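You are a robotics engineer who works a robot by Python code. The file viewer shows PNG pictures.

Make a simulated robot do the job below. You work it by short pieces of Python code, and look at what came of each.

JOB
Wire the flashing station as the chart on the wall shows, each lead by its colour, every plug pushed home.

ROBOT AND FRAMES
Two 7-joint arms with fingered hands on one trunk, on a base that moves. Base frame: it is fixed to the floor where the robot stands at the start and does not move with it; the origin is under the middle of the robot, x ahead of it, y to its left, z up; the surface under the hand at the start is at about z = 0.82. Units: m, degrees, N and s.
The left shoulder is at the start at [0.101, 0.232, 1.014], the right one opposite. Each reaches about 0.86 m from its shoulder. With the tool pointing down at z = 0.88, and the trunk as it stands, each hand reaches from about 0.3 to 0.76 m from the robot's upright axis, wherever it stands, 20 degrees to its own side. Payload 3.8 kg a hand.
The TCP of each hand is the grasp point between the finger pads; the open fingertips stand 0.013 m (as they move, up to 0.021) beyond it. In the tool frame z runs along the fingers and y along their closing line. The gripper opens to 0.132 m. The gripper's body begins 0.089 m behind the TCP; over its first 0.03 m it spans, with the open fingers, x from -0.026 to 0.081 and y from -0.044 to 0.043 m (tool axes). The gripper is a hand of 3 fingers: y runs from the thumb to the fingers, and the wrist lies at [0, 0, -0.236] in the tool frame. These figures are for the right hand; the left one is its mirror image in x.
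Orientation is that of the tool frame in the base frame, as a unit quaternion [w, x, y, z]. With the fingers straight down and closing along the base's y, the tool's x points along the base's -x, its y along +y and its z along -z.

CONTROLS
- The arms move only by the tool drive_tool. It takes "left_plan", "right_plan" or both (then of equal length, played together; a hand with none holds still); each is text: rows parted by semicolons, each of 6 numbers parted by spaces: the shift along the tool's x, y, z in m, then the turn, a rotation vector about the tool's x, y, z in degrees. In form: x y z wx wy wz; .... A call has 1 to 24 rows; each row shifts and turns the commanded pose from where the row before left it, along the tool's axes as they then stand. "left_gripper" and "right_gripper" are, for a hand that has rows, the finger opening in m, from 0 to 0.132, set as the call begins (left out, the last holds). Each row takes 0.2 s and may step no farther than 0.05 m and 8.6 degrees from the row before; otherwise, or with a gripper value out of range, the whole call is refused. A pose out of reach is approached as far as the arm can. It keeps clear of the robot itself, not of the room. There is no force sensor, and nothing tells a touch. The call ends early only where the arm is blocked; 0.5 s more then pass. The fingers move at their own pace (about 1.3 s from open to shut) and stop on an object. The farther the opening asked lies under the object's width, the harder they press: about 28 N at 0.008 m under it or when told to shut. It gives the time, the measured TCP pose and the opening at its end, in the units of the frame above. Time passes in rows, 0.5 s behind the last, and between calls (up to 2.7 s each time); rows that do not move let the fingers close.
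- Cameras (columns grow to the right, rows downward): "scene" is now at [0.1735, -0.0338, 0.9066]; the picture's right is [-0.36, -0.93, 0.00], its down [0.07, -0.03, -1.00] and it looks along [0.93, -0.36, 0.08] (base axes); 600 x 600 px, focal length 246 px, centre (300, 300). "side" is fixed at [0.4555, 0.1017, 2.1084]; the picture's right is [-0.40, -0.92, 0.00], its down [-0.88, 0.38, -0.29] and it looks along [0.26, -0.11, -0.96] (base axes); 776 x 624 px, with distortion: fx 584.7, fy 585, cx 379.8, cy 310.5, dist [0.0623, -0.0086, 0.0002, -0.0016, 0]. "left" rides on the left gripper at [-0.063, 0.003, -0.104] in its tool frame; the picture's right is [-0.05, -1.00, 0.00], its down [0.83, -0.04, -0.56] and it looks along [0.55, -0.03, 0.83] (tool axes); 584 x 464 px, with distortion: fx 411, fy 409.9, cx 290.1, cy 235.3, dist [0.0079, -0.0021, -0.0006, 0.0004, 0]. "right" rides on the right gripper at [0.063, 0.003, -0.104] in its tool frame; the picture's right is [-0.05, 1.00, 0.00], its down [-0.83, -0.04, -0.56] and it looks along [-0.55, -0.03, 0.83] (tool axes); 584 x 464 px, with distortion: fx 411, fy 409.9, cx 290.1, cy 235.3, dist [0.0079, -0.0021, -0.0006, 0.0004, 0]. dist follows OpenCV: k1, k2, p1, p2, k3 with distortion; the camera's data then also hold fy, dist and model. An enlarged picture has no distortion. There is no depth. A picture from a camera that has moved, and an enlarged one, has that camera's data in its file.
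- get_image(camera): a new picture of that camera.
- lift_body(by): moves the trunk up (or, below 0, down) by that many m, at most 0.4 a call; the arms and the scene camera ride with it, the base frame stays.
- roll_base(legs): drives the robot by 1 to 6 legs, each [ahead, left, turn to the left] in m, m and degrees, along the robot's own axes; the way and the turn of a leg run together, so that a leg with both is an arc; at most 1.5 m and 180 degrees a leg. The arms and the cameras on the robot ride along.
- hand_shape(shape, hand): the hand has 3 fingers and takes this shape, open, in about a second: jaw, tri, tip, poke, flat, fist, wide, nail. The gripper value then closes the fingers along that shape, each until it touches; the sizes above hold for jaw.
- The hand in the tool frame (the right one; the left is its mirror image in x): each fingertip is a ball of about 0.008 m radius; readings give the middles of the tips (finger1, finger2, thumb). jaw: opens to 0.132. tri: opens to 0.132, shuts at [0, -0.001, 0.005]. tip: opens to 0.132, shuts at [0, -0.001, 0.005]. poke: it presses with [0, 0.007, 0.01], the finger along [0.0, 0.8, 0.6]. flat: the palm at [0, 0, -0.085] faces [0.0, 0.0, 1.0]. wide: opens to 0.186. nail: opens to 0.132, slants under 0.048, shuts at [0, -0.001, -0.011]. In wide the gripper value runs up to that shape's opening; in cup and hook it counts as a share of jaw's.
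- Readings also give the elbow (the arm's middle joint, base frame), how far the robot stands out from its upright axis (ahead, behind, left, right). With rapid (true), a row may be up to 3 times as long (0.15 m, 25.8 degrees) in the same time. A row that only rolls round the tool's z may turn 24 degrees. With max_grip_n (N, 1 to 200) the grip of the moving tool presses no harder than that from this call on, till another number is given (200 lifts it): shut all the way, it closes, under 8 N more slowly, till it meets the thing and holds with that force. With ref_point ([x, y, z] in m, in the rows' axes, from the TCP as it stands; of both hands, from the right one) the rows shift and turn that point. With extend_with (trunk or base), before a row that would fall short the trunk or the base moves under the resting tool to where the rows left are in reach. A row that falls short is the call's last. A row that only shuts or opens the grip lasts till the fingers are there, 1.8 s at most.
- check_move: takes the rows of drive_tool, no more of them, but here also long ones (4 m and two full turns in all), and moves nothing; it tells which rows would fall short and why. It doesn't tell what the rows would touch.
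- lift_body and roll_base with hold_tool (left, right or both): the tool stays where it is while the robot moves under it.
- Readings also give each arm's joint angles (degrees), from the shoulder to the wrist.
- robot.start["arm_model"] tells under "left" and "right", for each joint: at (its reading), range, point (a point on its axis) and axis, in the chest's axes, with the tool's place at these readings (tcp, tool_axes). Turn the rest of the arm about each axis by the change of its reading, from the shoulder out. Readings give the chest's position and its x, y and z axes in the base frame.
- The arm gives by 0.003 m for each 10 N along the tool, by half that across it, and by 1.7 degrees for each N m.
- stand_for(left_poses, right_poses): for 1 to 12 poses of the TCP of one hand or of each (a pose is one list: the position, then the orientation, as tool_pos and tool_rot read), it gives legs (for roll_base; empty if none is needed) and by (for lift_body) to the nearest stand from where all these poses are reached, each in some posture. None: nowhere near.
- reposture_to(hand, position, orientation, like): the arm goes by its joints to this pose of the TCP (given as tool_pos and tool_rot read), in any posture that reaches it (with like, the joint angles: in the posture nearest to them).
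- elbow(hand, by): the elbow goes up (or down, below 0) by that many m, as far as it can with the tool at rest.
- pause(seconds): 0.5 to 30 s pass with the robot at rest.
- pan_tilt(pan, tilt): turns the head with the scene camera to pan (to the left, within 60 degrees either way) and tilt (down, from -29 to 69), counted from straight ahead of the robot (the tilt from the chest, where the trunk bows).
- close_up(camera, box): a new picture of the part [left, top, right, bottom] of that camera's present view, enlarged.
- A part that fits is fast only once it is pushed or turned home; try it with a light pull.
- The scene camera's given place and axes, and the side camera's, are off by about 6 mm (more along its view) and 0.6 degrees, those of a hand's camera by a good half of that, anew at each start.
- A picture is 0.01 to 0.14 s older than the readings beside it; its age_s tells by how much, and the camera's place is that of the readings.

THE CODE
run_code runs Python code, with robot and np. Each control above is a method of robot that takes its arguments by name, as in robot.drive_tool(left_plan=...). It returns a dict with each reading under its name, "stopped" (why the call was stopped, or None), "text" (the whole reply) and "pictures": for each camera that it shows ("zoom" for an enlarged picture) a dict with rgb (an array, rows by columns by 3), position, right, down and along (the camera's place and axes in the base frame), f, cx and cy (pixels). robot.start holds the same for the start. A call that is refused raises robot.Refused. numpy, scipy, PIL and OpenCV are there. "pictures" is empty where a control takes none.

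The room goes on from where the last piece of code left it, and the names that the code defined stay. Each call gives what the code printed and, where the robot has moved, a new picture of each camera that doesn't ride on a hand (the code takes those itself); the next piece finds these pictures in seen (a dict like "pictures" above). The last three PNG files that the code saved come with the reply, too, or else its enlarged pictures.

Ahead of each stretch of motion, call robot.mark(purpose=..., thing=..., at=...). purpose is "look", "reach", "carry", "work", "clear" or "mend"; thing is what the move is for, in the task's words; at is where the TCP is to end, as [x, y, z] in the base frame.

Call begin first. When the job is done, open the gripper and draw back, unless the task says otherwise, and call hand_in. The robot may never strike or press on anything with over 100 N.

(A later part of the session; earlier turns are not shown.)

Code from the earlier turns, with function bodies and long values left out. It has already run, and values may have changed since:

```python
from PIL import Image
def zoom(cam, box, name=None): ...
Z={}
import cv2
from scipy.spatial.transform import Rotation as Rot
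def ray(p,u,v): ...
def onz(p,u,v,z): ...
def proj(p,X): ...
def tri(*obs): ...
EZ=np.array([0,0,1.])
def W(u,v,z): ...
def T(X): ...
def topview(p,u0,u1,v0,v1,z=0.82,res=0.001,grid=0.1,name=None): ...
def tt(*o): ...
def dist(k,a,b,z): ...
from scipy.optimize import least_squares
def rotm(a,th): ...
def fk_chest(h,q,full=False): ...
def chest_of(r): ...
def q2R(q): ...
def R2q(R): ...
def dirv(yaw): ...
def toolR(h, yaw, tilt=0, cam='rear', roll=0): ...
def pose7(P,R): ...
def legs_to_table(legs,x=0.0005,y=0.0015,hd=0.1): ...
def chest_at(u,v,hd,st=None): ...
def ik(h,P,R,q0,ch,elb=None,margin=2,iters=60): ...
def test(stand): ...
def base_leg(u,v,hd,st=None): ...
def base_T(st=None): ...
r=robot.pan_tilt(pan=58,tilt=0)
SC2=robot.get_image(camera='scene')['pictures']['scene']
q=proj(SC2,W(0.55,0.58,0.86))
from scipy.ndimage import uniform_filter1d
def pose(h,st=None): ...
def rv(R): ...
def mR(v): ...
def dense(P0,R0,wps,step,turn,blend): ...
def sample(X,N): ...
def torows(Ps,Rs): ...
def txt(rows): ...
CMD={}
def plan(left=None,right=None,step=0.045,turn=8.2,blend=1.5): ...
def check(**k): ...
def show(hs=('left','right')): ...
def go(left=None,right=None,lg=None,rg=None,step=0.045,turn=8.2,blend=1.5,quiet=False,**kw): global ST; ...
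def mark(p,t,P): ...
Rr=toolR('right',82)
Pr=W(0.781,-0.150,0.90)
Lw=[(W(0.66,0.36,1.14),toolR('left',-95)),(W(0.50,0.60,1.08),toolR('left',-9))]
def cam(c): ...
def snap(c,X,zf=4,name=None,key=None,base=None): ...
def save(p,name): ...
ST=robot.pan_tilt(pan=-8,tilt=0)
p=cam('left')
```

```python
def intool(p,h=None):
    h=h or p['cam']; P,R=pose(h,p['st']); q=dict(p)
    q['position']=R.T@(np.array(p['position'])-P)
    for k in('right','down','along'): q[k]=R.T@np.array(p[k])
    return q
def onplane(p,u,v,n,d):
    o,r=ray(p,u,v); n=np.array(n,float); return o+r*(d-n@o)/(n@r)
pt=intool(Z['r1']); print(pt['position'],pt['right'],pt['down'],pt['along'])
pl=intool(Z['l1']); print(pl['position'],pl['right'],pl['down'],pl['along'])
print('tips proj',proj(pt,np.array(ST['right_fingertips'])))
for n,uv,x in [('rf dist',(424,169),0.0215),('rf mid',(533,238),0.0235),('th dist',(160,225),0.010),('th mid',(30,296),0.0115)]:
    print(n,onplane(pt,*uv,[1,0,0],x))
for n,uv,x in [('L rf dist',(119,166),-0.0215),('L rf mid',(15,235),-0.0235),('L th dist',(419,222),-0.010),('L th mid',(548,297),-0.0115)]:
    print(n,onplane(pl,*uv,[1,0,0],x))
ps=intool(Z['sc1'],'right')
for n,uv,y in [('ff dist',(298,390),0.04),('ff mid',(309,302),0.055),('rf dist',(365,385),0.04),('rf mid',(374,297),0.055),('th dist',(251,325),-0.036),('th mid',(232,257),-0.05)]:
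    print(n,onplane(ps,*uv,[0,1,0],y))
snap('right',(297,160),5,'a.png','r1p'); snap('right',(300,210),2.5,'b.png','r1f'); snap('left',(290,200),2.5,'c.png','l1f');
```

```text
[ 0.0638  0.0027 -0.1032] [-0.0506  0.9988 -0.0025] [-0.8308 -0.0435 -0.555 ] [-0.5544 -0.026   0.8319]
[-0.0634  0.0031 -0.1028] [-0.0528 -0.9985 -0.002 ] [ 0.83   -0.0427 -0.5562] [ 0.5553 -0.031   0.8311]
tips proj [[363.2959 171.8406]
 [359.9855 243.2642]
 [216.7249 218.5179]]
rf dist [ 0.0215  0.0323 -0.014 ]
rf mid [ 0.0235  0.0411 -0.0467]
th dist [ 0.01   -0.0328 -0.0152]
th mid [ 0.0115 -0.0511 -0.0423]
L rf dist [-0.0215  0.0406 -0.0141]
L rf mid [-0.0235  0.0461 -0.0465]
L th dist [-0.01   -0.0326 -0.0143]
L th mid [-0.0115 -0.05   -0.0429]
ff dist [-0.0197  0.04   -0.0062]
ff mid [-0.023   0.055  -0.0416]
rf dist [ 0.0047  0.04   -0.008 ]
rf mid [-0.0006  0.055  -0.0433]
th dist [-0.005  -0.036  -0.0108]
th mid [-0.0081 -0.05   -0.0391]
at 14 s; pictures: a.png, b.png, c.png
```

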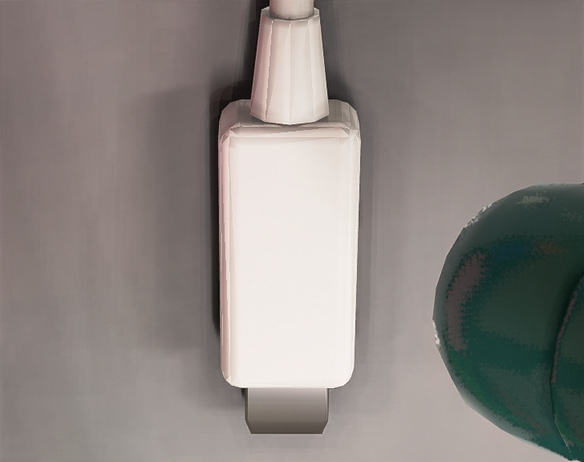

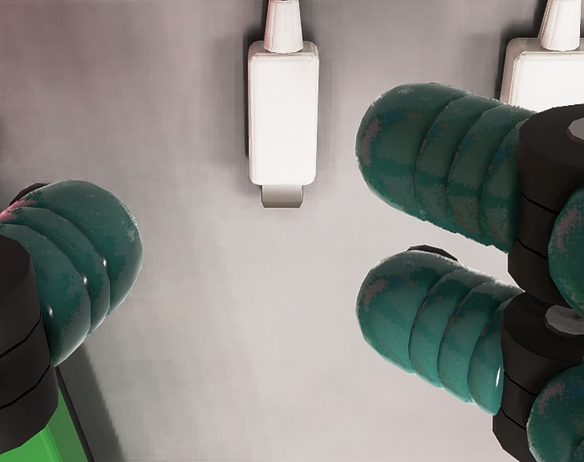

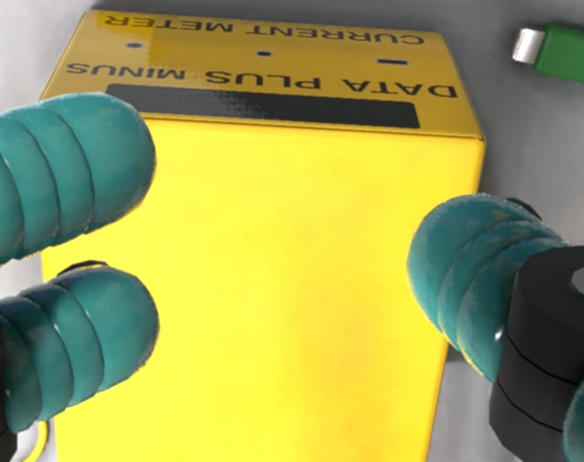

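```python
def camvec(p,uv):
    uv=np.atleast_2d(uv); d=np.c_[(uv[:,0]-p['cx'])/p['f'],(uv[:,1]-p['cy'])/p.get('fy',p['f']),np.ones(len(uv))]; return d/np.linalg.norm(d,axis=1)[:,None]
def ballfit(p,c,r,a0,a1):
    im=cv2.GaussianBlur(p['rgb'].astype(np.float32),(0,0),1.0)[...,0]; pts=[]
    for it in range(2):
        pts=[]
        for a in np.radians(np.linspace(a0,a1,50)):
            t=np.arange(r-14,r+14,0.25); x=(c[0]+t*np.cos(a)).astype(np.float32); y=(c[1]+t*np.sin(a)).astype(np.float32)
            s=cv2.remap(im,x[None],y[None],cv2.INTER_LINEAR)[0]; k=np.argmax(np.gradient(s)); pts.append((x[k],y[k]))
        pts=np.array(pts)
        f=least_squares(lambda w:np.hypot(pts[:,0]-w[0],pts[:,1]-w[1])-w[2],[*c,r],loss='soft_l1'); c=f.x[:2]; r=f.x[2]
    D=camvec(p,pts); c0=camvec(p,c)[0]*8*p['f']/r/1000
    g=least_squares(lambda C:(np.linalg.norm(np.cross(D,C),axis=1)-0.008)*1e4,c0,loss='soft_l1')
    return g.x,D,c,r,np.std(g.fun)
BALL={}
for h,k,spec in [('right','r1f',[((422,148),66,110,270),((417,310),60,110,250),((80,243),62,-90,30)]),('left','l1f',[((90,160),66,-90,60),((100,325),60,-60,60),((470,258),62,130,270)])]:
    p=intool(Z[k]); tips=np.array(p['st'][h+'_fingertips']); Rc=np.stack([p['right'],p['down'],p['along']],1); BALL[h]=[]
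    for (c,r,a0,a1),tp in zip(spec,tips):
        C,D,c2,r2,sd=ballfit(p,c,r,a0,a1); BALL[h].append((D,tp))
        print(h,np.round(c2,1),round(r2,1),round(sd,2),'seen',((p['position']+Rc@C)*1000).round(1),'read',tp*1000)
pp=intool(Z['r1p']); pw=Z['r1p']
for zz in (0.829,):
    print('body w',dist('r1p',(219,140),(361,140),zz-0.0015),dist('r1p',(221,368),(355,368),zz-0.0015),'len',dist('r1p',(290,124),(288,387),zz-0.0005),'tip w',dist('r1p',(246,400),(329,400),0.826))
    print(T(onz(pw,290,124,zz)),T(onz(pw,288,387,zz)),T(onz(pw,287,433,0.8248)),T(onz(pw,290,100,0.8205)))
```

```text
right [420.4 147.4] 65.1 0.99 seen [ 7.4 19.1 12.9] read [12.4 21.4  5.2]
right [413.3 308.5] 57.0 0.95 seen [-17.9  19.3  14. ] read [-12.5  21.5   4.9]
right [ 68.4 251.1] 71.6 0.9 seen [  5.2 -22.5  -4.9] read [ -0.5 -22.8   4.3]
left [ 90.1 159.6] 65.3 3.46 seen [-7.6 25.1 14.7] read [-11.7  23.6   5.3]
left [ 98.5 324.2] 60.0 0.62 seen [13.4 24.6  8.9] read [11.9 23.4  5. ]
left [478.9 264.7] 71.8 1.59 seen [ -6.2 -21.   -4.7] read [  0.  -24.3   4.2]
body w 0.012801416116788292 0.012913362931445618 len 0.0263205159527862 tip w 0.008145366479931667
[ 0.779  -0.1498  0.829 ] [ 0.784 -0.124  0.829] [ 0.7854 -0.1168  0.8248] [ 0.779  -0.1489  0.8205]
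at 14 s; pictures: none, as the robot has not moved
```

```python
def rectify(p,C,ex,ey,w,h,res):
    xs=(np.arange(int(w/res))-int(w/res)/2+0.5)*res; ys=(np.arange(int(h/res))-int(h/res)/2+0.5)*res
    X,Y=np.meshgrid(xs,ys); P=C+X[...,None]*ex+Y[...,None]*ey
    q=proj(p,P.reshape(-1,3)).reshape(X.shape+(2,)).astype(np.float32)-0.5*p.get('half',1)
    return cv2.remap(p['rgb'],q[...,0],q[...,1],cv2.INTER_CUBIC),xs,ys
SZ={'A':(0.0143,0.0068),'C':(0.0106,0.0049),'B':(0.0063,0.0063),'D':(0.0078,0.0078)}
def findsock(p,C,yaw,kind,search=0.008,res=0.0001):
    f=dirv(yaw); ex=np.cross(f,EZ); ey=-EZ; w,h=SZ[kind]
    im,xs,ys=rectify(p,C,ex,ey,w+0.004+2*search,h+0.004+2*search*1.5,res)
    g=im.astype(np.float32).max(2)
    best=None
    nx=int((w+0.003)/res); ny=int((h+0.003)/res); X,Y=np.meshgrid((np.arange(nx)-nx/2+.5)*res,(np.arange(ny)-ny/2+.5)*res)
    d=np.maximum(abs(X)-w/2,abs(Y)-h/2) if kind in 'AC' else np.hypot(X,Y)-w/2
    for gg,tp in ((g,np.where(d<-0.0007,0,1.)),(im.astype(np.float32).min(2),np.where((d>-0.0007)&(d<0),1.,0))):
        tp=cv2.GaussianBlur(tp.astype(np.float32),(0,0),2); m=cv2.matchTemplate(gg,tp,cv2.TM_CCOEFF_NORMED)
        best=m if best is None else best+m
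    j,i=np.unravel_index(best.argmax(),best.shape); x=xs[0]+(i+nx/2-0.5)*res; y=ys[0]+(j+ny/2-0.5)*res
    X3=C+x*ex+y*ey; im=im.copy()
    cv2.rectangle(im,(int((x-w/2-xs[0])/res),int((y-h/2-ys[0])/res)),(int((x+w/2-xs[0])/res),int((y+h/2-ys[0])/res)),(0,255,0),1)
    return proj(p,X3),X3,float(best.max()),im
SOCK={'host':(0.831,0.170,'C'),'one':(0.831,0.128,'A'),'two':(0.831,0.086,'A'),'three':(0.831,0.044,'A'),'four':(0.831,0.002,'A'),'pgreen':(0.830,-0.081,'C'),'ppink':(0.830,-0.171,'C'),'pblue':(0.830,-0.261,'C'),'porange':(0.830,-0.351,'C')}
for k in ['s1','s2','s3','s4','s5','s6','t1','t2','t3']: Z[k]['cam']='scene'
for k in ['a','b','c','d','e','f','x1','x2','x3','w']: Z[k]['cam']='side'
for k in ['h3','h4','h5','h6']: Z[k]['cam']='right'; Z[k]['st']=robot.start
Z['r0']=dict(robot.start['pictures']['right'],cam='right',st=robot.start)
OBS=[];tiles=[]
for k in ['s1','s2','s3','t1','t2','sc1','cal0','cal0b','r0']:
    p=Z[k]; H,Wd=p['rgb'].shape[:2]
    for n,(u,v,kind) in SOCK.items():
        C=W(u,v,0.8545); q=proj(p,C)
        if 15<q[0]<Wd-15 and 10<q[1]<H-10:
            uv,X,sc,im=findsock(p,C,0,kind); print(k,n,uv.round(1),T(X).round(4),round(sc,2))
            if sc>0.8: OBS.append((k,n,uv))
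            im=cv2.resize(im,(160,160)); cv2.putText(im,k+' '+n,(2,12),0,0.45,(255,255,0),1); tiles.append(im)
while len(tiles)%8: tiles.append(tiles[0]*0)
save(np.vstack([np.hstack(tiles[i:i+8]) for i in range(0,len(tiles),8)]),'a.png')
```

```text
s1 host [112.5 201.7] [0.831  0.1683 0.854 ] 1.87
s1 one [205.3 201.6] [0.831  0.1265 0.8543] 1.78
s1 two [299.  201.9] [0.831  0.0847 0.8544] 1.71
s1 three [393.8 202.4] [0.831  0.0427 0.8544] 1.77
s1 four [489.2 202.4] [0.831  0.0008 0.8546] 1.81
s2 pgreen [170.6 202.8] [ 0.83   -0.0821  0.855 ] 1.69
s2 ppink [382.2 203.1] [ 0.83   -0.1722  0.8552] 1.27
s3 pblue [148.2 203.5] [ 0.83   -0.2626  0.8556] 1.8
s3 porange [368.5 204.2] [ 0.83   -0.3531  0.8558] 1.83
t1 host [105.4 365.1] [0.831  0.1692 0.8552] 1.87
t1 one [223.5 347.9] [0.831  0.1273 0.8552] 1.73
t1 two [331.1 332.4] [0.831  0.0853 0.8551] 1.73
t1 three [429.7 318.2] [0.831  0.0432 0.855 ] 1.73
t1 four [520.3 305.2] [0.831  0.001  0.8549] 1.68
t2 pgreen [138.6 282.2] [ 0.83   -0.082   0.8552] 1.71
t2 ppink [286.1 260.8] [ 0.83   -0.1727  0.855 ] 1.26
t2 pblue [413.  242.5] [ 0.83   -0.2638  0.8548] 1.82
t2 porange [523.5 226.6] [ 0.83   -0.3553  0.8546] 1.66
sc1 pgreen [ 92.  447.3] [ 0.83   -0.0816  0.8556] 1.69
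sc1 ppink [276.5 436.5] [ 0.83   -0.1721  0.8556] 1.28
sc1 pblue [450.2 426.6] [ 0.83   -0.263   0.8556] 1.83
cal0 four [538.2 225.9] [ 0.831  -0.0007  0.8618] 1.66
cal0 pgreen [418.8 230.8] [ 0.83   -0.0832  0.8624] 1.54
cal0 ppink [290.6 236.3] [ 0.83   -0.1724  0.8616] 1.05
cal0 pblue [163.7 241.6] [ 0.83   -0.2619  0.8608] 1.65
cal0 porange [ 37.9 246.8] [ 0.83   -0.3519  0.86  ] 1.39
cal0b one [512.5 210.2] [0.831  0.1278 0.8423] 0.4
cal0b two [396.8 219.2] [0.831  0.0807 0.8448] 0.41
cal0b three [313.4 247.2] [0.831  0.0407 0.8617] 0.4
cal0b four [206.6 252.2] [ 0.831  -0.0007  0.8617] 1.83
r0 host [358.  442.4] [0.831 0.17  0.861] 1.5
r0 one [329.3 435.6] [0.831  0.1283 0.8606] 1.39
r0 two [299.5 428.7] [0.831  0.0862 0.8606] 1.5
r0 three [269.4 421.6] [0.831  0.045  0.8603] 1.49
r0 four [237.7 414.1] [0.831  0.0031 0.8601] 1.52
r0 pgreen [172.  398.8] [ 0.83   -0.0797  0.8604] 1.45
r0 ppink [ 95.5 381. ] [ 0.83   -0.1691  0.86  ] 0.89
at 14 s; pictures: a.png
```

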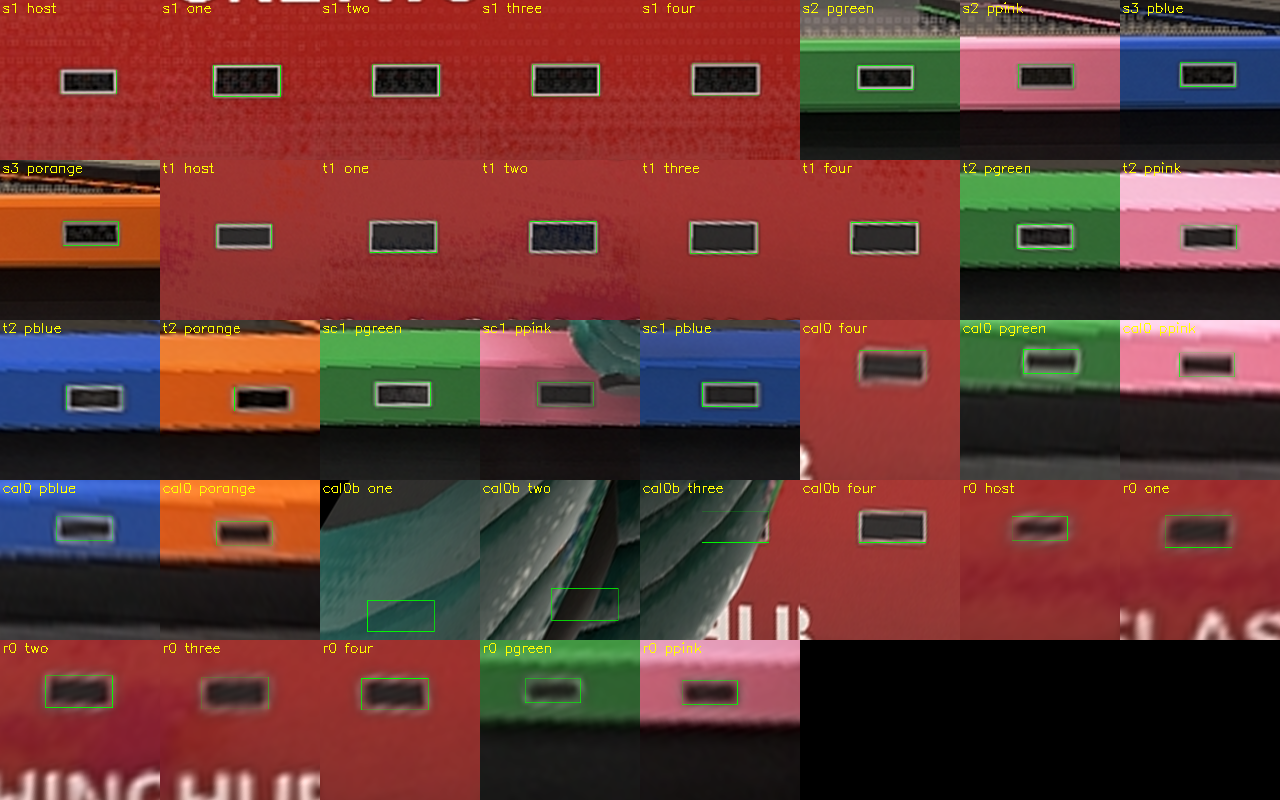

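```python
OBS+= [('b','host',(425,127)),('b','one',(476,128)),('b','two',(526,129)),('b','three',(577,130)),('b','four',(627,132)),
 ('w','pgreen',(197,116)),('w','ppink',(390,120)),('w','pblue',(585,125)),('w','four',(18,112)),('c','porange',(537,239)),
 ('x3','coin',(121.5,313)),('w','coin',(300,469)),('s2','coin',(417,354)),('t2','coin',(404,523)),('r1','coin',(537.5,136)),('r0','coin',(170,270)),
 ('x3','wct',(86,86)),('r1p','wct',(287,433)),('t2','wct',(239,375)),('sc1','wct',(222,570)),('s2','wct',(289,301)),
 ('x1','bat',(774,208)),('t1','bat',(386,445)),('r1','bat',(330.5,406.5)),('h6','bat',(72,227)),
 ('x1','bct',(740,298)),('t1','bct',(329,524)),('r1','bct',(391.5,413)),('h6','bct',(222,119)),
 ('r1','ppink',(153,146)),('r1','pgreen',(219,318.5)),('r1','four',(259,415)),
 ('e','cleft',(446,382)),('s5','cleft',(179,241)),('l1','cleft',(262,324)),('e','cright',(536,390)),('s5','cright',(268,241)),('l1','cright',(223.5,325)),('e','cpow',(356,374)),('l1','cpow',(300,322.5)),
 ('f','mminus',(492,436)),('s4','mminus',(46,338)),('l1f','mminus',(135,45.5)),('t3','mminus',(323,348)),('f','mplus',(401,418)),('l1f','mplus',(264,53.5)),('t3','mplus',(307,305)),('f','mdata',(309,401)),('l1f','mdata',(393,62)),('t3','mdata',(293,270)),
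 ('d','sminus',(363,458)),('d','splus',(264,456)),('l1','splus',(507,248.5)),
 ('f','gat',(230,386)),('l1','gat',(378,126)),('f','gct',(180,490)),('l1','gct',(402,67)),('t3','gct',(133,347))]
OBS=[o for o in OBS if o[1] not in ('sminus',)]
OBS=[(k,('sout' if (k=='l1' and n=='splus') else n),uv) for k,n,uv in OBS]
print(proj(Z['l1'],[W(0.694,v,0.854) for v in (0.706,0.751,0.796)]))
```

```text
[[417.4882 254.7233]
 [463.5522 250.7535]
 [510.3393 246.7199]]
at 14 s; pictures: none, as the robot has not moved
```

```python
OBS=[(k,n,uv) for k,n,uv in OBS if n!='sout']+[('d','splus',(264,456)),('l1','splus',(507,248.5))]
CAMS=['scene','side','right','left']
def fixcam(p,o):
    q=dict(p); Rc=np.stack([p['right'],p['down'],p['along']],1).astype(float)
    U,_,Vt=np.linalg.svd(Rc); Rc=U@Vt
    q['position']=np.array(p['position'])+Rc@o[:3]; Rn=Rc@mR(o[3:6])
    q['right'],q['down'],q['along']=Rn.T; return q
# nominal hand camera in the tool frame (mean of readings is too noisy, so take the stated mount)
def nominal(h):
    ps=[intool(Z[k]) for k in Z if Z[k].get('cam')==h and 'st' in Z[k]]
    Rc=np.mean([np.stack([p['right'],p['down'],p['along']],1) for p in ps],0); U,_,Vt=np.linalg.svd(Rc)
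    return np.array([0.063*(1 if h=='right' else -1),0.003,-0.104]),U@Vt
NOM={h:nominal(h) for h in('left','right')}
def bundle(OBS,verbose=True):
    names=sorted({o[1] for o in OBS}); pk=lambda k:(Z[k]['cam'],tuple(np.round(Z[k]['position'],4)))
    poses=sorted({pk(o[0]) for o in OBS if Z[o[0]]['cam']!='side'})
    X0=[]
    for n in names:
        ob=[(Z[k],*uv) for k,m,uv in OBS if m==n]; X0.append(tri(*ob)[0])
    x0=np.r_[np.zeros(24),np.zeros(6*len(poses)),np.ravel(X0),[0.008,0.009]]
    def unpack(x): return x[:24].reshape(4,6),x[24:24+6*len(poses)].reshape(-1,6),x[24+6*len(poses):-2].reshape(-1,3),x[-2:]
    def res(x):
        O,N,X,rad=unpack(x); r=[]; cache={}
        for k,n,uv in OBS:
            if k not in cache:
                o=O[CAMS.index(Z[k]['cam'])].copy()
                if Z[k]['cam']!='side': o=o+N[poses.index(pk(k))]
                cache[k]=fixcam(Z[k],o)
            r+=list((proj(cache[k],X[names.index(n)])-uv)/1.0)
        for h in BALL:
            o=O[CAMS.index(h)]; c,Rc=NOM[h]; c=c+Rc@o[:3]; Rc=Rc@mR(o[3:])
            for i,(D,tp) in enumerate(BALL[h]):
                tp=np.array([np.sign(tp[0])*0.0121*(i<2),tp[1],0.005 if i<2 else 0.0042]); C=Rc.T@(tp-c)
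                r+=list((np.linalg.norm(np.cross(D[::7],C),axis=1)-rad[int(i==2)])/0.0005)
        sg=np.array([[.004,.004,.006,.007,.007,.007]]*2+[[.0025,.0025,.004,.004,.004,.004]]*2)
        r+=list((O/sg).ravel())+list((N/np.array([.0006]*3+[.001]*3)).ravel())+list((rad-[0.008,0.009])/0.0003)
        return np.array(r)
    f=least_squares(res,x0,x_scale=1e-3,loss='soft_l1',f_scale=1.5); O,N,X,rad=unpack(f.x)
    if verbose:
        for c,o in zip(CAMS,O): print(c,(o[:3]*1000).round(1),np.degrees(o[3:]).round(2))
        print('rad',rad); print('noise',(N[:,:3]*1000).round(1).tolist())
        for n,x in zip(names,X): print(n,T(x).round(4))
        rr=f.fun[:2*len(OBS)].reshape(-1,2)
        print([(o[0],o[1],r.round(1).tolist()) for o,r in zip(OBS,rr) if np.abs(r).max()>2.5])
    return dict(zip(CAMS,O)),dict(zip(names,X))
OFF,PT=bundle(OBS)
```

```text
scene [ 0.3 -3.3 -2.9] [ 0.4  -0.19  0.22]
side [ 2.1  0.1 -0.1] [ 0.09 -0.02  0.12]
right [ 2.9 -1.  -4.8] [ 0.07 -0.13 -0.01]
left [-0.  -1.  -0.9] [-0.27  0.26 -0.03]
rad [0.0078 0.0089]
noise [[0.4, 0.5, 0.5], [-0.5, -0.3, 0.1], [0.2, -0.2, -0.2], [0.0, 1.0, 0.2], [0.0, -0.0, -0.1], [0.3, -0.1, 0.8], [0.3, -0.2, -0.2], [-0.8, 0.3, -0.4]]
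bat [0.7916 0.061  0.8266]
bct [0.7467 0.0779 0.8257]
cleft [0.7677 0.5413 0.8624]
coin [ 0.6683 -0.1282  0.8248]
cpow [0.7709 0.5832 0.8621]
cright [0.7646 0.4993 0.8627]
four [0.8284 0.0029 0.8621]
gat [0.5664 0.6718 0.8336]
gct [0.5203 0.6914 0.8268]
host [0.829  0.1705 0.8622]
mdata [0.5567 0.628  0.8618]
mminus [0.5426 0.5455 0.8619]
mplus [0.5496 0.5866 0.8621]
one [0.8289 0.1286 0.8622]
pblue [ 0.8271 -0.2601  0.862 ]
pgreen [ 0.8281 -0.08    0.8621]
porange [ 0.8271 -0.3502  0.8618]
ppink [ 0.8274 -0.1699  0.862 ]
splus [0.6934 0.7927 0.8601]
three [0.8289 0.0448 0.862 ]
two [0.829  0.0868 0.8621]
wct [ 0.7827 -0.1177  0.8266]
[('r1', 'bat', [-1.2, 4.1]), ('r1', 'bct', [0.2, 3.1])]
at 14 s; pictures: none, as the robot has not moved
```

```python
def fx(p):
    if p.get('fixed'): return p
    q=fixcam(p,OFF[p['cam']]); h=p['cam']
    if h in NOM:
        o=OFF[h]; c,Rc=NOM[h]; c=c+Rc@o[:3]; Rc=Rc@mR(o[3:]); P,R=pose(h,p['st'])
        q['position']=P+R@c; q['right'],q['down'],q['along']=(R@Rc).T
    q['fixed']=True; return q
ZT=0.8215
DIM={'C':dict(L=0.027,W=0.013,H=0.009,Lt=0.007,Wt=0.0083,Ht=0.0026),'A':dict(L=0.027,W=0.0175,H=0.0105,Lt=0.0095,Wt=0.012,Ht=0.0045),
     'B':dict(L=0.027,W=0.012,H=0.011,Lt=0.013,Wt=0.004,Ht=0.004),'D':dict(L=0.027,W=0.012,H=0.011,Lt=0.010,Wt=0.0055,Ht=0.0055)}
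def boxedges(x0,x1,w,h):
    c=[(x,y,z) for x in(x0,x1) for y in(-w/2,w/2) for z in(-h/2,h/2)]
    return [(c[i],c[j]) for i in range(8) for j in range(i) if sum(a!=b for a,b in zip(c[i],c[j]))==1]
def plugedges(kind):
    d=DIM[kind]; return np.array(boxedges(-d['L'],0,d['W'],d['H'])+boxedges(0,d['Lt'],d['Wt'],d['Ht'])+[((-d['L'],0,0),(-d['L']-0.009,0,0))])
def draw(p,E,P=np.zeros(3),R=np.eye(3),col=(0,255,0),im=None):
    im=p['rgb'].copy() if im is None else im
    for a,b in E:
        q=proj(p,np.array([P+R@a,P+R@b]))-0.5; cv2.line(im,tuple((q[0]*16).astype(int).tolist()),tuple((q[1]*16).astype(int).tolist()),col,1,cv2.LINE_AA,4)
    return im
def plugR(yaw): f=dirv(yaw); return np.stack([f,np.cross(EZ,f),EZ],1)
snap('scene',PT['wct']-0.02*dirv(80),6,key='sc2')
p=fx(Z['r1p']); a=onz(p,288,387,ZT+0.0088); b=onz(p,290,124,ZT+0.0088); print(T(a),T(b),np.linalg.norm(a-b)); d=T(a-b); yw=np.degrees(np.arctan2(d[1],d[0])); print(yw)
Pp=a.copy(); Pp[2]=ZT+0.0045
def crop(p,im,X,w,h,s):
    q=proj(p,X); M=np.array([[s,0,w/2-s*q[0]],[0,s,h/2-s*q[1]]]); return cv2.warpAffine(im,M,(w,h),flags=cv2.INTER_CUBIC)
save(draw(p,plugedges('C'),Pp,plugR(yw)),'a.png')
p=fx(Z['sc2']); p2=dict(p); s=3; q=proj(p,Pp-0.012*dirv(yw)); p2['rgb']=crop(p,p['rgb'],Pp-0.012*dirv(yw),700,400,s); p2['f']=p['f']*s; p2['cx']=(p['cx']-q[0])*s+350-1; p2['cy']=(p['cy']-q[1])*s+200-1
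save(np.vstack([p2['rgb'],draw(p2,plugedges('C'),Pp,plugR(yw))]),'b.png')
snap('scene',pose('right')[0]+[0,0,0.01],6,'c.png','sc3');
```

```text
[ 0.7814 -0.1249  0.8303] [ 0.7763 -0.1511  0.8303] 0.026654507368677277
78.8482634198701
at 14 s; pictures: a.png, b.png, c.png
```

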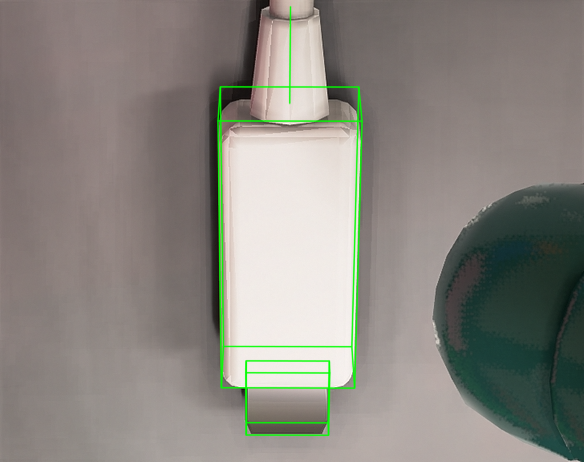

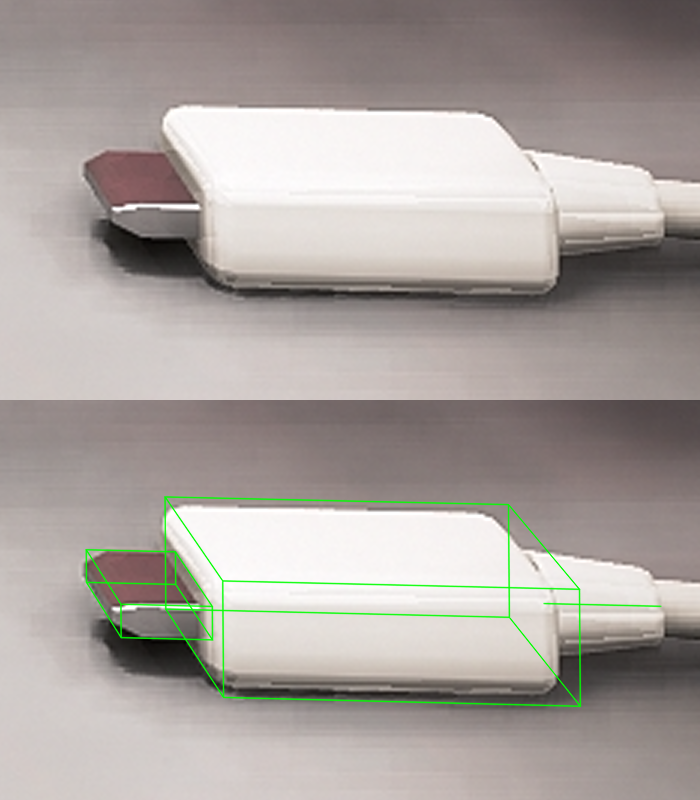

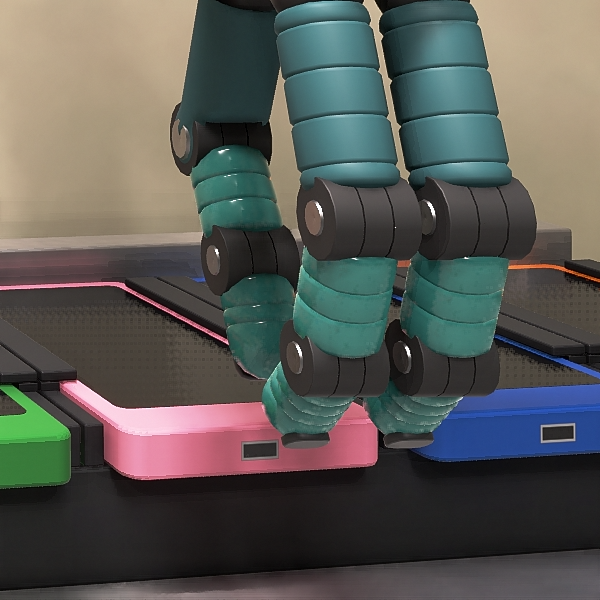

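```python
DIM['C'].update(L=0.026); DIM['A'].update(L=0.026); DIM['B'].update(L=0.026); DIM['D'].update(L=0.026)
pr=intool(fx(Z['r1'])); ps=intool(fx(Z['sc3']),'right')
for n,x0,a,b in [('rf dist',0.0122,(424,169),(402,352)),('rf mid',0.0135,(533,238),(428,216)),('th dist',0,(160,225),(212,262)),('th mid',0,(30,296),(179,138))]:
    f=least_squares(lambda w:np.r_[(proj(pr,[x0+w[2],w[0],w[1]])-a)*3,proj(ps,[x0-w[2],w[0],w[1]])-b],[0.03*np.sign(x0-0.001),-0.02,0.01])
    print(n,(f.x*1000).round(1),f.fun.round(1))
print('nail',onplane(ps,305,447,[1,0,0],-0.0122),onplane(ps,408,447,[1,0,0],0.0122), onplane(ps,305,447,[0,1,0],0.022))
print('ff joints front face',onplane(ps,294,356,[0,1,0],0.042),onplane(ps,313,217,[0,1,0],0.049))
E=[]
for c,r in [((0.0122,0.0214,0.005),0.008),((-0.0122,0.0214,0.005),0.008),((0,-0.0228,0.0042),0.009)]:
    c=np.array(c); v=c-ps['position']; v/=np.linalg.norm(v); e1=np.cross(v,[0,0,1]); e1/=np.linalg.norm(e1); e2=np.cross(v,e1)
    pts=[c+r*(np.cos(t)*e1+np.sin(t)*e2) for t in np.linspace(0,2*np.pi,25)]; E+=list(zip(pts[:-1],pts[1:]))
im=draw(ps,E); save(cv2.resize(im[280:480,190:490],None,fx=3,fy=3,interpolation=cv2.INTER_CUBIC),'a.png')
```

```text
rf dist [ 37.  -13.    9.3] [ 0.7  2.1 -4.6  2.8]
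rf mid [ 47.5 -45.7   9. ] [-0.4 -1.3  3.3 -3.2]
th dist [-31.5 -15.5  10. ] [ 0.6  1.9 -5.   2.5]
th mid [-50.3 -44.2  11.9] [ 0.6  2.1 -7.2  4.4]
nail [-0.0122  0.0268  0.0105] [0.0122 0.0238 0.0117] [-0.0099  0.022   0.0123]
ff joints front face [-0.0216  0.042  -0.0144] [-0.0207  0.049  -0.0452]
at 14 s; pictures: a.png
```

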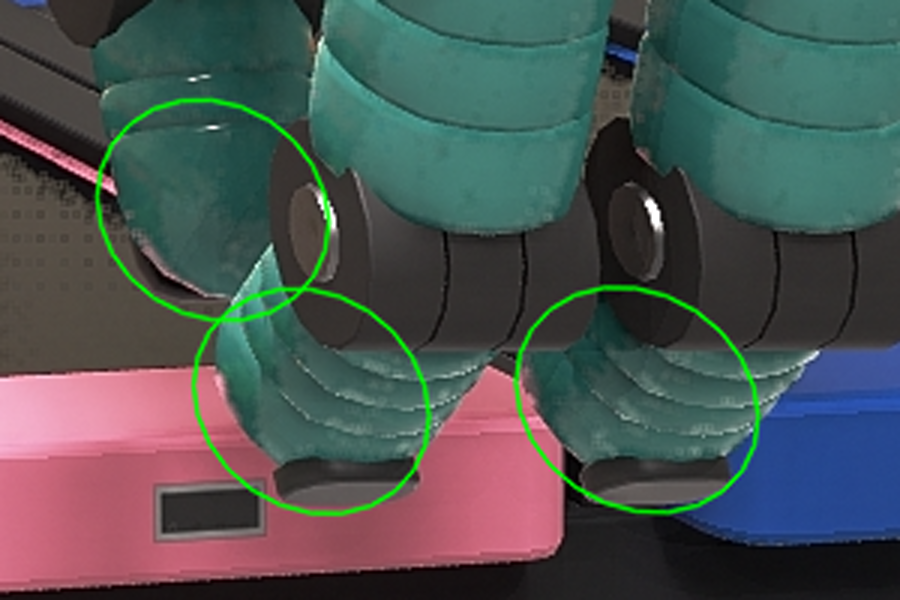

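```python
def follow(h,wps,stand,q0,elb=1.16,every=2):
    ch=chest_at(*stand); X=dense(wps[0][0],wps[0][1],wps[1:],0.045,8.2,1.5); N=int(np.ceil((len(X)-1)/20)); Ps,Rs=sample(X,N); q=q0; out=[]
    for P,R in zip(Ps,Rs):
        wz=(P-0.236*R[:,2])[2]
        q,ep,er,el=ik(h,P,R,q,ch,elb=max(1.12,min(wz+0.02,1.28)),margin=3); out.append(np.r_[q,ep*1000,er])
    out=np.array(out); print(stand,'N',N,'worst',out[:,7].max().round(1),out[:,8].max().round(1),'at',out[:,7].argmax(),'qmin',out[:,:7].min(0).round(),'qmax',out[:,:7].max(0).round()); return out
def cablelen(k,pts):
    P=np.array([onz(fx(Z[k]),*p,ZT+0.002) for p in pts]); return np.linalg.norm(np.diff(P,axis=0),axis=1).sum()
print('grey',cablelen('x3',[(370,517),(440,440),(505,365),(520,335),(552,303),(570,245),(588,200),(590,165),(565,122),(520,100),(480,98),(440,122),(415,170),(370,250),(335,315),(305,355),(280,405),(240,462)]))
print('white',cablelen('x3',[(175,103),(280,125),(340,133),(420,150),(500,151),(560,165),(620,195),(655,235),(658,275),(635,305),(590,311),(520,298),(450,273),(380,260),(300,235),(220,208),(163,198)]))
print('orange',cablelen('x1',[(186,165),(230,245),(280,330),(300,380),(312,450),(345,520),(385,568),(425,580),(470,565),(502,530),(500,475),(470,400),(430,355),(390,300),(362,240),(325,190),(275,115)]))
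p=fx(Z['x3']); a=onz(p,325,560,ZT+0.0105); b=onz(p,361,523,ZT+0.0105); print('greyA',T(a),T(b))
p=fx(Z['h4']); a=onz(p,186,128,ZT+0.0105); b=onz(p,73,173,ZT+0.0105); d=T(a-b); print('greyA',T(a),T(b),np.degrees(np.arctan2(d[1],d[0])))
wps=[(W(0.563,-0.226,0.8345),toolR('left',140)),(W(0.565,-0.228,0.90),toolR('left',140)),(W(0.68,-0.28,1.05),toolR('left',215,5)),(W(0.735,-0.29,1.20),toolR('left',270,30)),(W(0.735,-0.29,1.40),toolR('left',305,55)),
     (W(0.88,0.0,1.46),toolR('left',350,60)),(W(0.86,0.25,1.30),toolR('left',365,35)),(W(0.75,0.52,1.02),toolR('left',356,0)),(W(0.735,0.543,0.87),toolR('left',356,0))]
for stand in [(0.29,-0.02,-20),(0.28,0.02,-20),(0.27,0.0,-15),(0.28,0.05,-25)]:
    o=follow('left',wps,stand,[80,40,-60,80,-90,90,-20])
```

```text
grey 0.5126984413438573
white 0.512677824039524
orange 0.5159978017160526
greyA [ 0.5516 -0.2118  0.832 ] [ 0.5691 -0.2301  0.832 ]
greyA [ 0.55   -0.2118  0.832 ] [ 0.5675 -0.2309  0.832 ] 132.51586425483555
(0.29, -0.02, -20) N 52 worst 11.1 3.8 at 40 qmin [  68.   21. -119.   70. -129.   81.   -0.] qmax [167. 143. -12. 106. -53. 112. 141.]
(0.28, 0.02, -20) N 52 worst 7.2 2.2 at 41 qmin [  67.   15. -119.   57. -141.   80.   -6.] qmax [167. 142. -14. 101. -45. 112. 144.]
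(0.27, 0.0, -15) N 52 worst 0.0 0.0 at 42 qmin [  62.   13. -129.   53. -143.   80.  -10.] qmax [167. 133. -13.  96. -42. 112. 139.]
(0.28, 0.05, -25) N 52 worst 15.8 5.4 at 40 qmin [  65.   16. -109.   54. -145.   71.   -5.] qmax [167. 144.  -6. 107. -43. 112. 147.]
at 14 s; pictures: none, as the robot has not moved
```

```python
def roll(u,v,hd,**k):
    global ST
    ST=robot.roll_base(legs=[base_leg(u,v,hd)],**k); CMD.clear(); print('base',base_T().round(3),ST['stopped'])
def grasp_pose(h,F,yaw,kind,s=0.021,phi=None,z=None):
    phi={'A':7,'C':5,'B':5,'D':5}[kind] if phi is None else phi
    sg=1 if h=='right' else -1; f=dirv(yaw); l=np.cross(EZ,f)
    P=np.array(F,float)-s*f-sg*l*0.0005; P[2]=(ZT if z is None else z)+0.013
    return P,toolR(h,yaw+sg*phi)
Pg,Rg=grasp_pose('left',W(0.551,-0.2115,0),133,'A')
mark('reach','grey lead, large plug',Pg)
roll(0.27,0.0,-15); show()
Lw=[(W(0.72,0.10,1.04),toolR('left',-130)),(Pg+[0,0,0.085],Rg),(Pg+[0,0,0.045],Rg)]
Rw=[(W(0.62,-0.50,0.98),toolR('right',25)),(W(0.45,-0.60,1.0),toolR('right',-20))]
r=check(left=Lw,right=Rw)
if 'every row is in reach' in r['text']:
    go(left=Lw,right=Rw,lg=0.030)
    p=cam('left'); Z['l2']=p; save(p,'a.png')
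    snap('left',W(0.558,-0.219,0.83),4,'b.png','l2p'); snap('scene',Pg+[0,0,0.025],4,'c.png','sc4')
```

```text
base [  0.268   0.005 -15.   ] None
left [0.6321 0.4486 1.0809]  w 0.0304 q [107.7, 141.9, -65.1, 114.1, -61.9, 107.4, 84.5] elb [0.357 0.514 1.216] tips [[-0.0117, 0.0236, 0.0053], [0.0119, 0.0234, 0.005], [0.0, -0.0243, 0.0042]]
right [ 0.7138 -0.3491  0.9004]  w 0.0252 q [103.0, 70.7, -71.4, 101.0, 95.4, -88.8, -118.1] elb [ 0.463 -0.511  1.138] tips [[0.0124, 0.0214, 0.0052], [-0.0125, 0.0215, 0.0049], [-0.0005, -0.0228, 0.0043]]
N 29 every row is in reach
left fingertips at the last pose, as now bent (base frame): [[0.443, -0.449, 0.874], [0.438, -0.425, 0.874], [0.394, -0.446, 0.875]]
right fingertips at the last pose, as now bent (base frame): [[0.163, -0.708, 0.996], [0.18, -0.725, 0.996], [0.141, -0.747, 0.997]]
rows 29 clock 22.6
left [ 0.5637 -0.2255  0.8808] err [-1.3  1.7  1.3] mm 0.2 deg w 0.0304 q [114.9, 14.0, -72.6, 94.6, -90.4, 91.7, -24.2] elb [0.689 0.05  1.107] tips [[-0.0117, 0.0236, 0.0053], [0.0119, 0.0234, 0.005], [0.0, -0.0243, 0.0042]]
right [ 0.4481 -0.599   1.0006] err [-1.9  1.   0.6] mm 0.2 deg w 0.0252 q [99.0, 128.8, -73.4, 108.0, 111.8, -90.7, -80.6] elb [ 0.158 -0.517  1.22 ] tips [[0.0124, 0.0214, 0.0052], [-0.0125, 0.0215, 0.0049], [-0.0005, -0.0228, 0.0043]]
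at 23 s; pictures: scene, side, a.png, b.png, c.png
```

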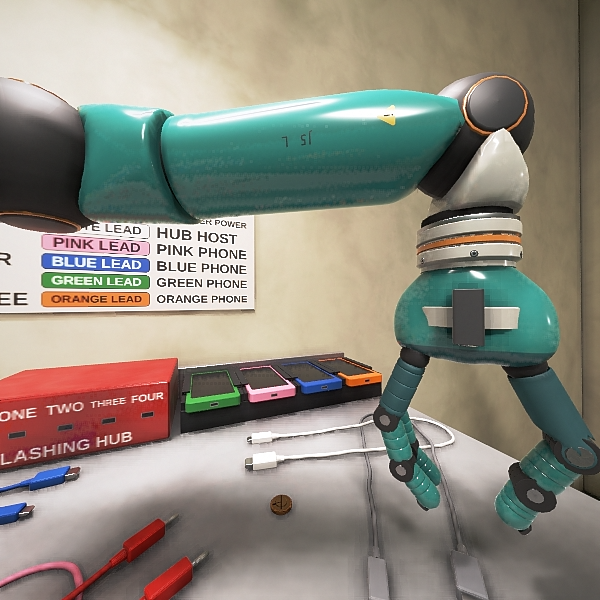

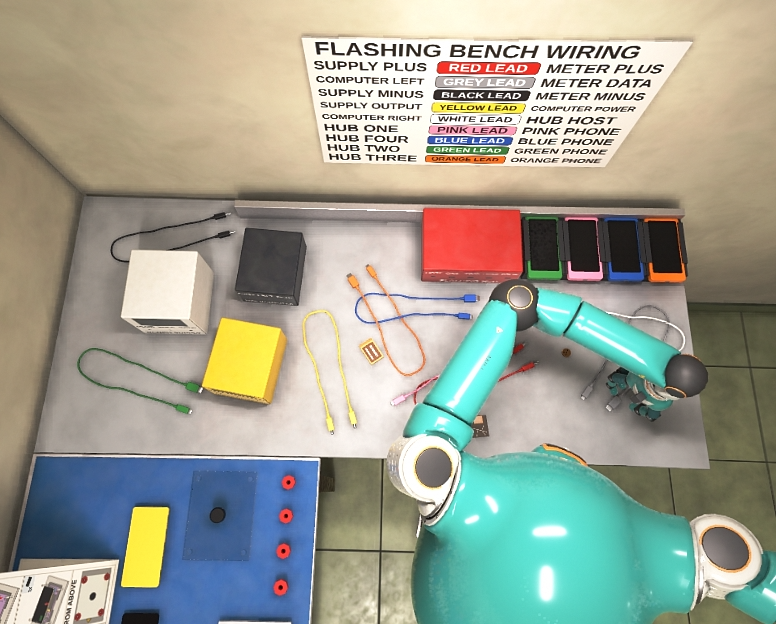

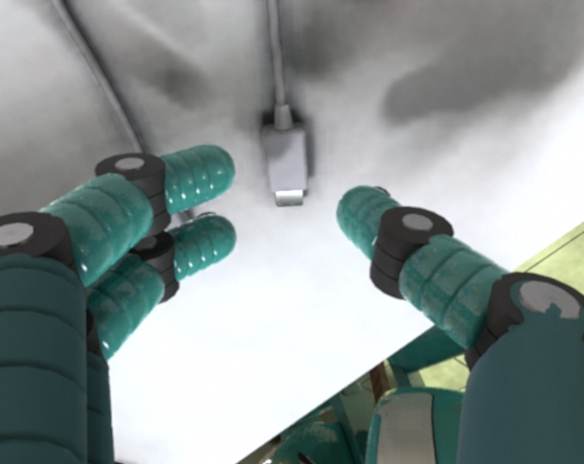

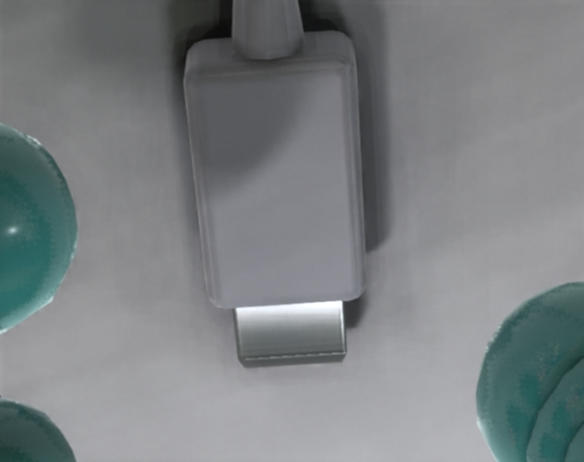

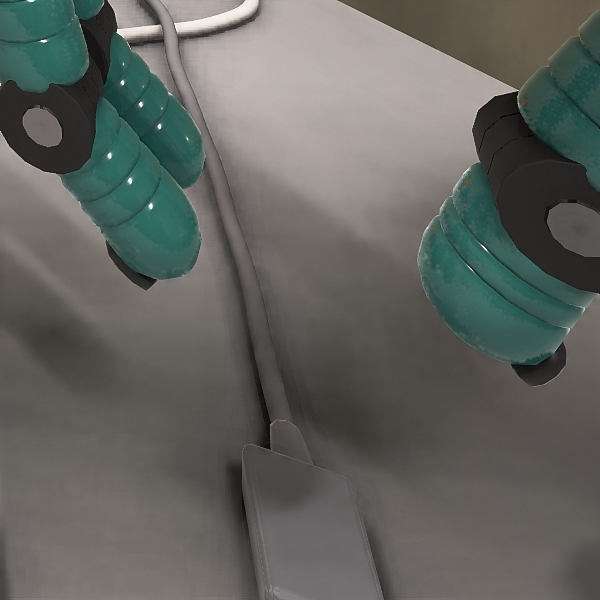

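```python
from scipy.spatial import ConvexHull
_s=np.array([[np.cos(a)*np.cos(b),np.sin(a)*np.cos(b),np.sin(b)] for a in np.linspace(0,2*np.pi,16,endpoint=False) for b in np.linspace(-np.pi/2,np.pi/2,9)])
def bodypts(d,r=0.0013):
    c=np.array([(x,y,z) for x in(-d['L']+r,-r) for y in(-d['W']/2+r,d['W']/2-r) for z in(-d['H']/2+r,d['H']/2-r)]); return (c[:,None]+r*_s[None]).reshape(-1,3)
def tippts(d,kind):
    if kind in 'BD':
        r=d['Wt']/2; return np.r_[np.array([d['Lt']-r,0,0])+r*_s,np.array([-0.002,0,0])+r*_s]
    c=0.003 if kind=='A' else 0.002; out=[]
    for x,w,h in [(-0.002,d['Wt'],d['Ht']),(d['Lt']-c,d['Wt'],d['Ht']),(d['Lt'],d['Wt']-0.0014,0.001)]:
        out+=[(x,y,z) for y in(-w/2,w/2) for z in(-h/2,h/2)]
    return np.array(out)
def relpts(d):
    a=np.linspace(0,2*np.pi,16,endpoint=False); return np.r_[np.c_[0*a-d['L']+0.001,0.0036*np.cos(a),0.0036*np.sin(a)],np.c_[0*a-d['L']-0.009,0.0027*np.cos(a),0.0027*np.sin(a)]]
def parts(d,kind): return {'b':bodypts(d),'t':tippts(d,kind),'r':relpts(d)}
def hulldist(p,M,P,R,uv):
    h=ConvexHull(proj(p,P+M@R.T)); return (np.asarray(uv,float)@h.equations[:,:2].T+h.equations[:,2]).max(1)
def drawplug(p,kind,P,R,im=None,col=(0,255,0)):
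    im=p['rgb'].copy() if im is None else im
    for M in parts(DIM[kind],kind).values():
        q=proj(p,P+M@R.T); q=q[ConvexHull(q).vertices]-0.5; cv2.polylines(im,[(q*16).astype(np.int32)],True,col,1,cv2.LINE_AA,4)
    return im
def fitplug(obs,kind,P0,R0,sig=(0.01,0.01,0.0003,0.3,0.3,20),free=(),verbose=True):
    # obs: list of (picture, {'b':[(u,v)..],'t':[..],'r':[..]}); sig: priors in plug axes (m, m, m, deg roll, pitch, yaw)
    sg=np.r_[sig[:3],np.radians(sig[3:])]
    def un(x):
        d=dict(DIM[kind])
        for i,k in enumerate(free): d[k]+=x[6+i]
        return P0+R0@x[:3],R0@mR(x[3:6]),d
    def res(x):
        P,R,d=un(x); M=parts(d,kind); r=[]
        for p,o in obs:
            for k,uv in o.items(): r+=list(hulldist(p,M[k],P,R,uv)/1.5)
        return np.r_[r,x[:6]/sg,x[6:]/0.001]
    f=least_squares(res,np.zeros(6+len(free)),x_scale=1e-3,diff_step=None,loss='soft_l1'); P,R,d=un(f.x)
    if verbose:
        cov=np.linalg.inv(f.jac.T@f.jac); sd=np.sqrt(np.diag(cov))
        print('fit dx',(f.x[:3]*1000).round(2),np.degrees(f.x[3:6]).round(1),'sd',(sd[:3]*1000).round(2),np.degrees(sd[3:6]).round(1),{k:round(d[k]*1000,2) for k in free},'res px',(f.fun[:-6-len(free)]*1.5).round(1))
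    return P,R,d
def yawof(R): d=T(R[:,0]); return np.degrees(np.arctan2(d[1],d[0]))
p=fx(Z['l2p']); o={'b':[(185,85),(195,185),(206,285),(356,70),(361,175),(366,280),(225,307),(355,299),(215,39),(325,31)],'t':[(236,320),(239,350),(344,314),(346,345),(293,365)]}
P1,R1,d=fitplug([(p,o)],'A',W(0.551,-0.2115,ZT+0.00525),plugR(133),free=('W','Wt','Lt','L'))
print(T(P1),yawof(R1))
DIM['A'].update(d)
save(drawplug(p,'A',P1,R1),'a.png'); save(drawplug(fx(Z['sc4']),'A',P1,R1),'b.png')
```

```text
fit dx [-1.63 -0.01 -0.  ] [ 0.  -0.   0.2] sd [0.2  0.06 0.3 ] [0.3 0.3 0.2] {'W': np.float64(16.83), 'Wt': np.float64(11.69), 'Lt': np.float64(9.75), 'L': np.float64(26.14)} res px [-0.6  0.5  0.6 -0.  -0.2 -0.4 -0.2  0.2 -0.1  0.1 -0.3 -0.3  0.1  0.3  0.1]
[ 0.5521 -0.2127  0.8267] 133.23511577392998
at 23 s; pictures: a.png, b.png
```

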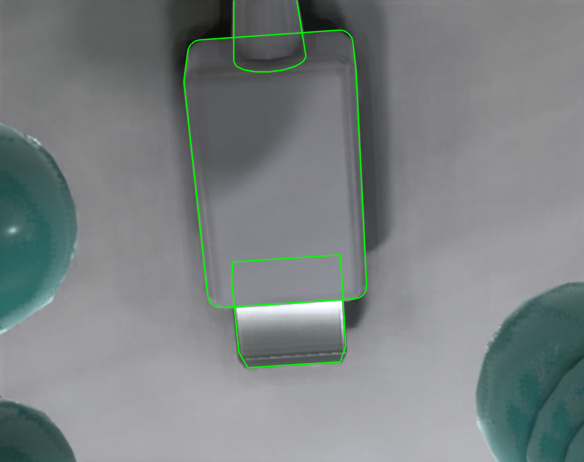

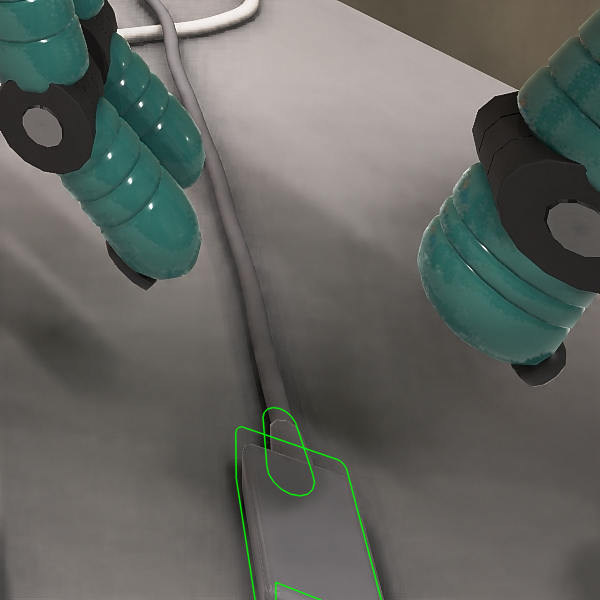

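```python
def tipsE(h,p,st=None):
    st=st or ST; P,R=pose(h,st); E=[]
    for c,r in zip(st[h+'_fingertips'],(0.008,0.008,0.009)):
        c=P+R@np.array(c); v=c-p['position']; v/=np.linalg.norm(v); e1=np.cross(v,[0.3,0.2,1]); e1/=np.linalg.norm(e1); e2=np.cross(v,e1)
        pts=[c+r*(np.cos(t)*e1+np.sin(t)*e2) for t in np.linspace(0,2*np.pi,33)]; E+=list(zip(pts[:-1],pts[1:]))
    return E
ps=fx(Z['sc4']); im=drawplug(ps,'A',P1,R1); save(draw(ps,tipsE('left',ps),im=im),'a.png')
pl=fx(snap('left',(290,200),2.5,key='l2f')); save(draw(pl,tipsE('left',pl),im=drawplug(pl,'A',P1,R1)),'b.png')
ps2=fx(snap('scene',PT['ppink'],2,key='sc5'))
for n in ['four','pgreen','ppink','pblue','porange']:
    q=proj(ps2,PT[n])
    if 10<q[0]<590:
        uv,X,sc,im=findsock(ps2,PT[n],0,SOCK[n][2]); print(n,(T(X-PT[n])*1000).round(1),sc)
DIM['A'].update(W=0.017,Wt=0.012,Lt=0.010,L=0.026)
P2,R2,d=fitplug([(p,o)],'A',P1,R1,sig=(0.01,0.01,0.01,0.3,0.3,20)); print(T(P2))
```

```text
four [-0.   0.5 -0.4] 1.8389816284179688
pgreen [ 0.   0.4 -0.3] 1.6746400594711304
ppink [-0.   0.6 -0.2] 1.1689438819885254
pblue [-0.   0.5 -0.1] 1.7317914962768555
porange [ 0.   0.1 -0.1] 1.5486211776733398
fit dx [ 0.19 -0.03 -0.67] [ 0.  0. -0.] sd [0.34 0.08 0.72] [0.3 0.3 0.3] {} res px [-1.1 -0.1 -0.  -0.5 -0.6 -0.8  1.2  1.6  0.8  1.1 -1.6 -1.6 -0.9 -0.7 -0.2]
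[ 0.552  -0.2125  0.8261]
at 23 s; pictures: a.png, b.png
```

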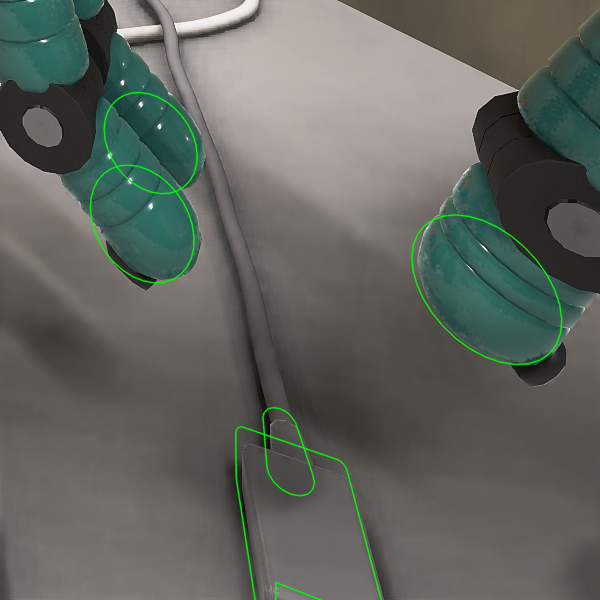

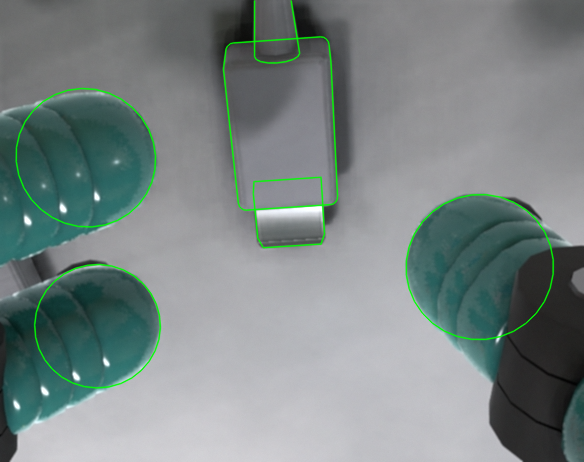

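```python
def rel(h,P,R):
    # commanded pose that brings the measured pose to (P,R)
    Pm,Rm=pose(h); Pc,Rc=CMD.get(h,(Pm,Rm)); return Pc+(P-Pm), R@Rm.T@Rc
F=P1+(P1-fx(Z['l2p'])['position'])*0.0015/0.157
Pg,Rg=grasp_pose('left',F,133.2,'A',z=0.8200); print(T(Pg))
mark('reach','grey lead, large plug',Pg)
Pc,Rc=rel('left',Pg,Rg)
go(left=[(Pc+[0,0,0.012],Rc,0.03),(Pc,Rc,0.012)],blend=1)
pl=fx(snap('left',(290,225),2.7,key='l3f')); 
save(pl,'a.png'); save(draw(pl,tipsE('left',pl),im=drawplug(pl,'A',F,R1)),'b.png')
ps=fx(snap('scene',Pg,4,key='sc6')); save(ps,'c.png')
```

```text
[ 0.5656 -0.2277  0.833 ]
rows 4 clock 23.6
left [ 0.5663 -0.2289  0.8333] err [-0.6  0.6  1.6] mm 0.2 deg w 0.0307 q [111.2, 12.4, -76.8, 93.3, -95.1, 88.0, -24.7] elb [0.684 0.048 1.083] tips [[-0.0117, 0.0236, 0.0053], [0.0119, 0.0234, 0.005], [0.0, -0.0243, 0.0042]]
at 24 s; pictures: scene, side, a.png, b.png, c.png
```

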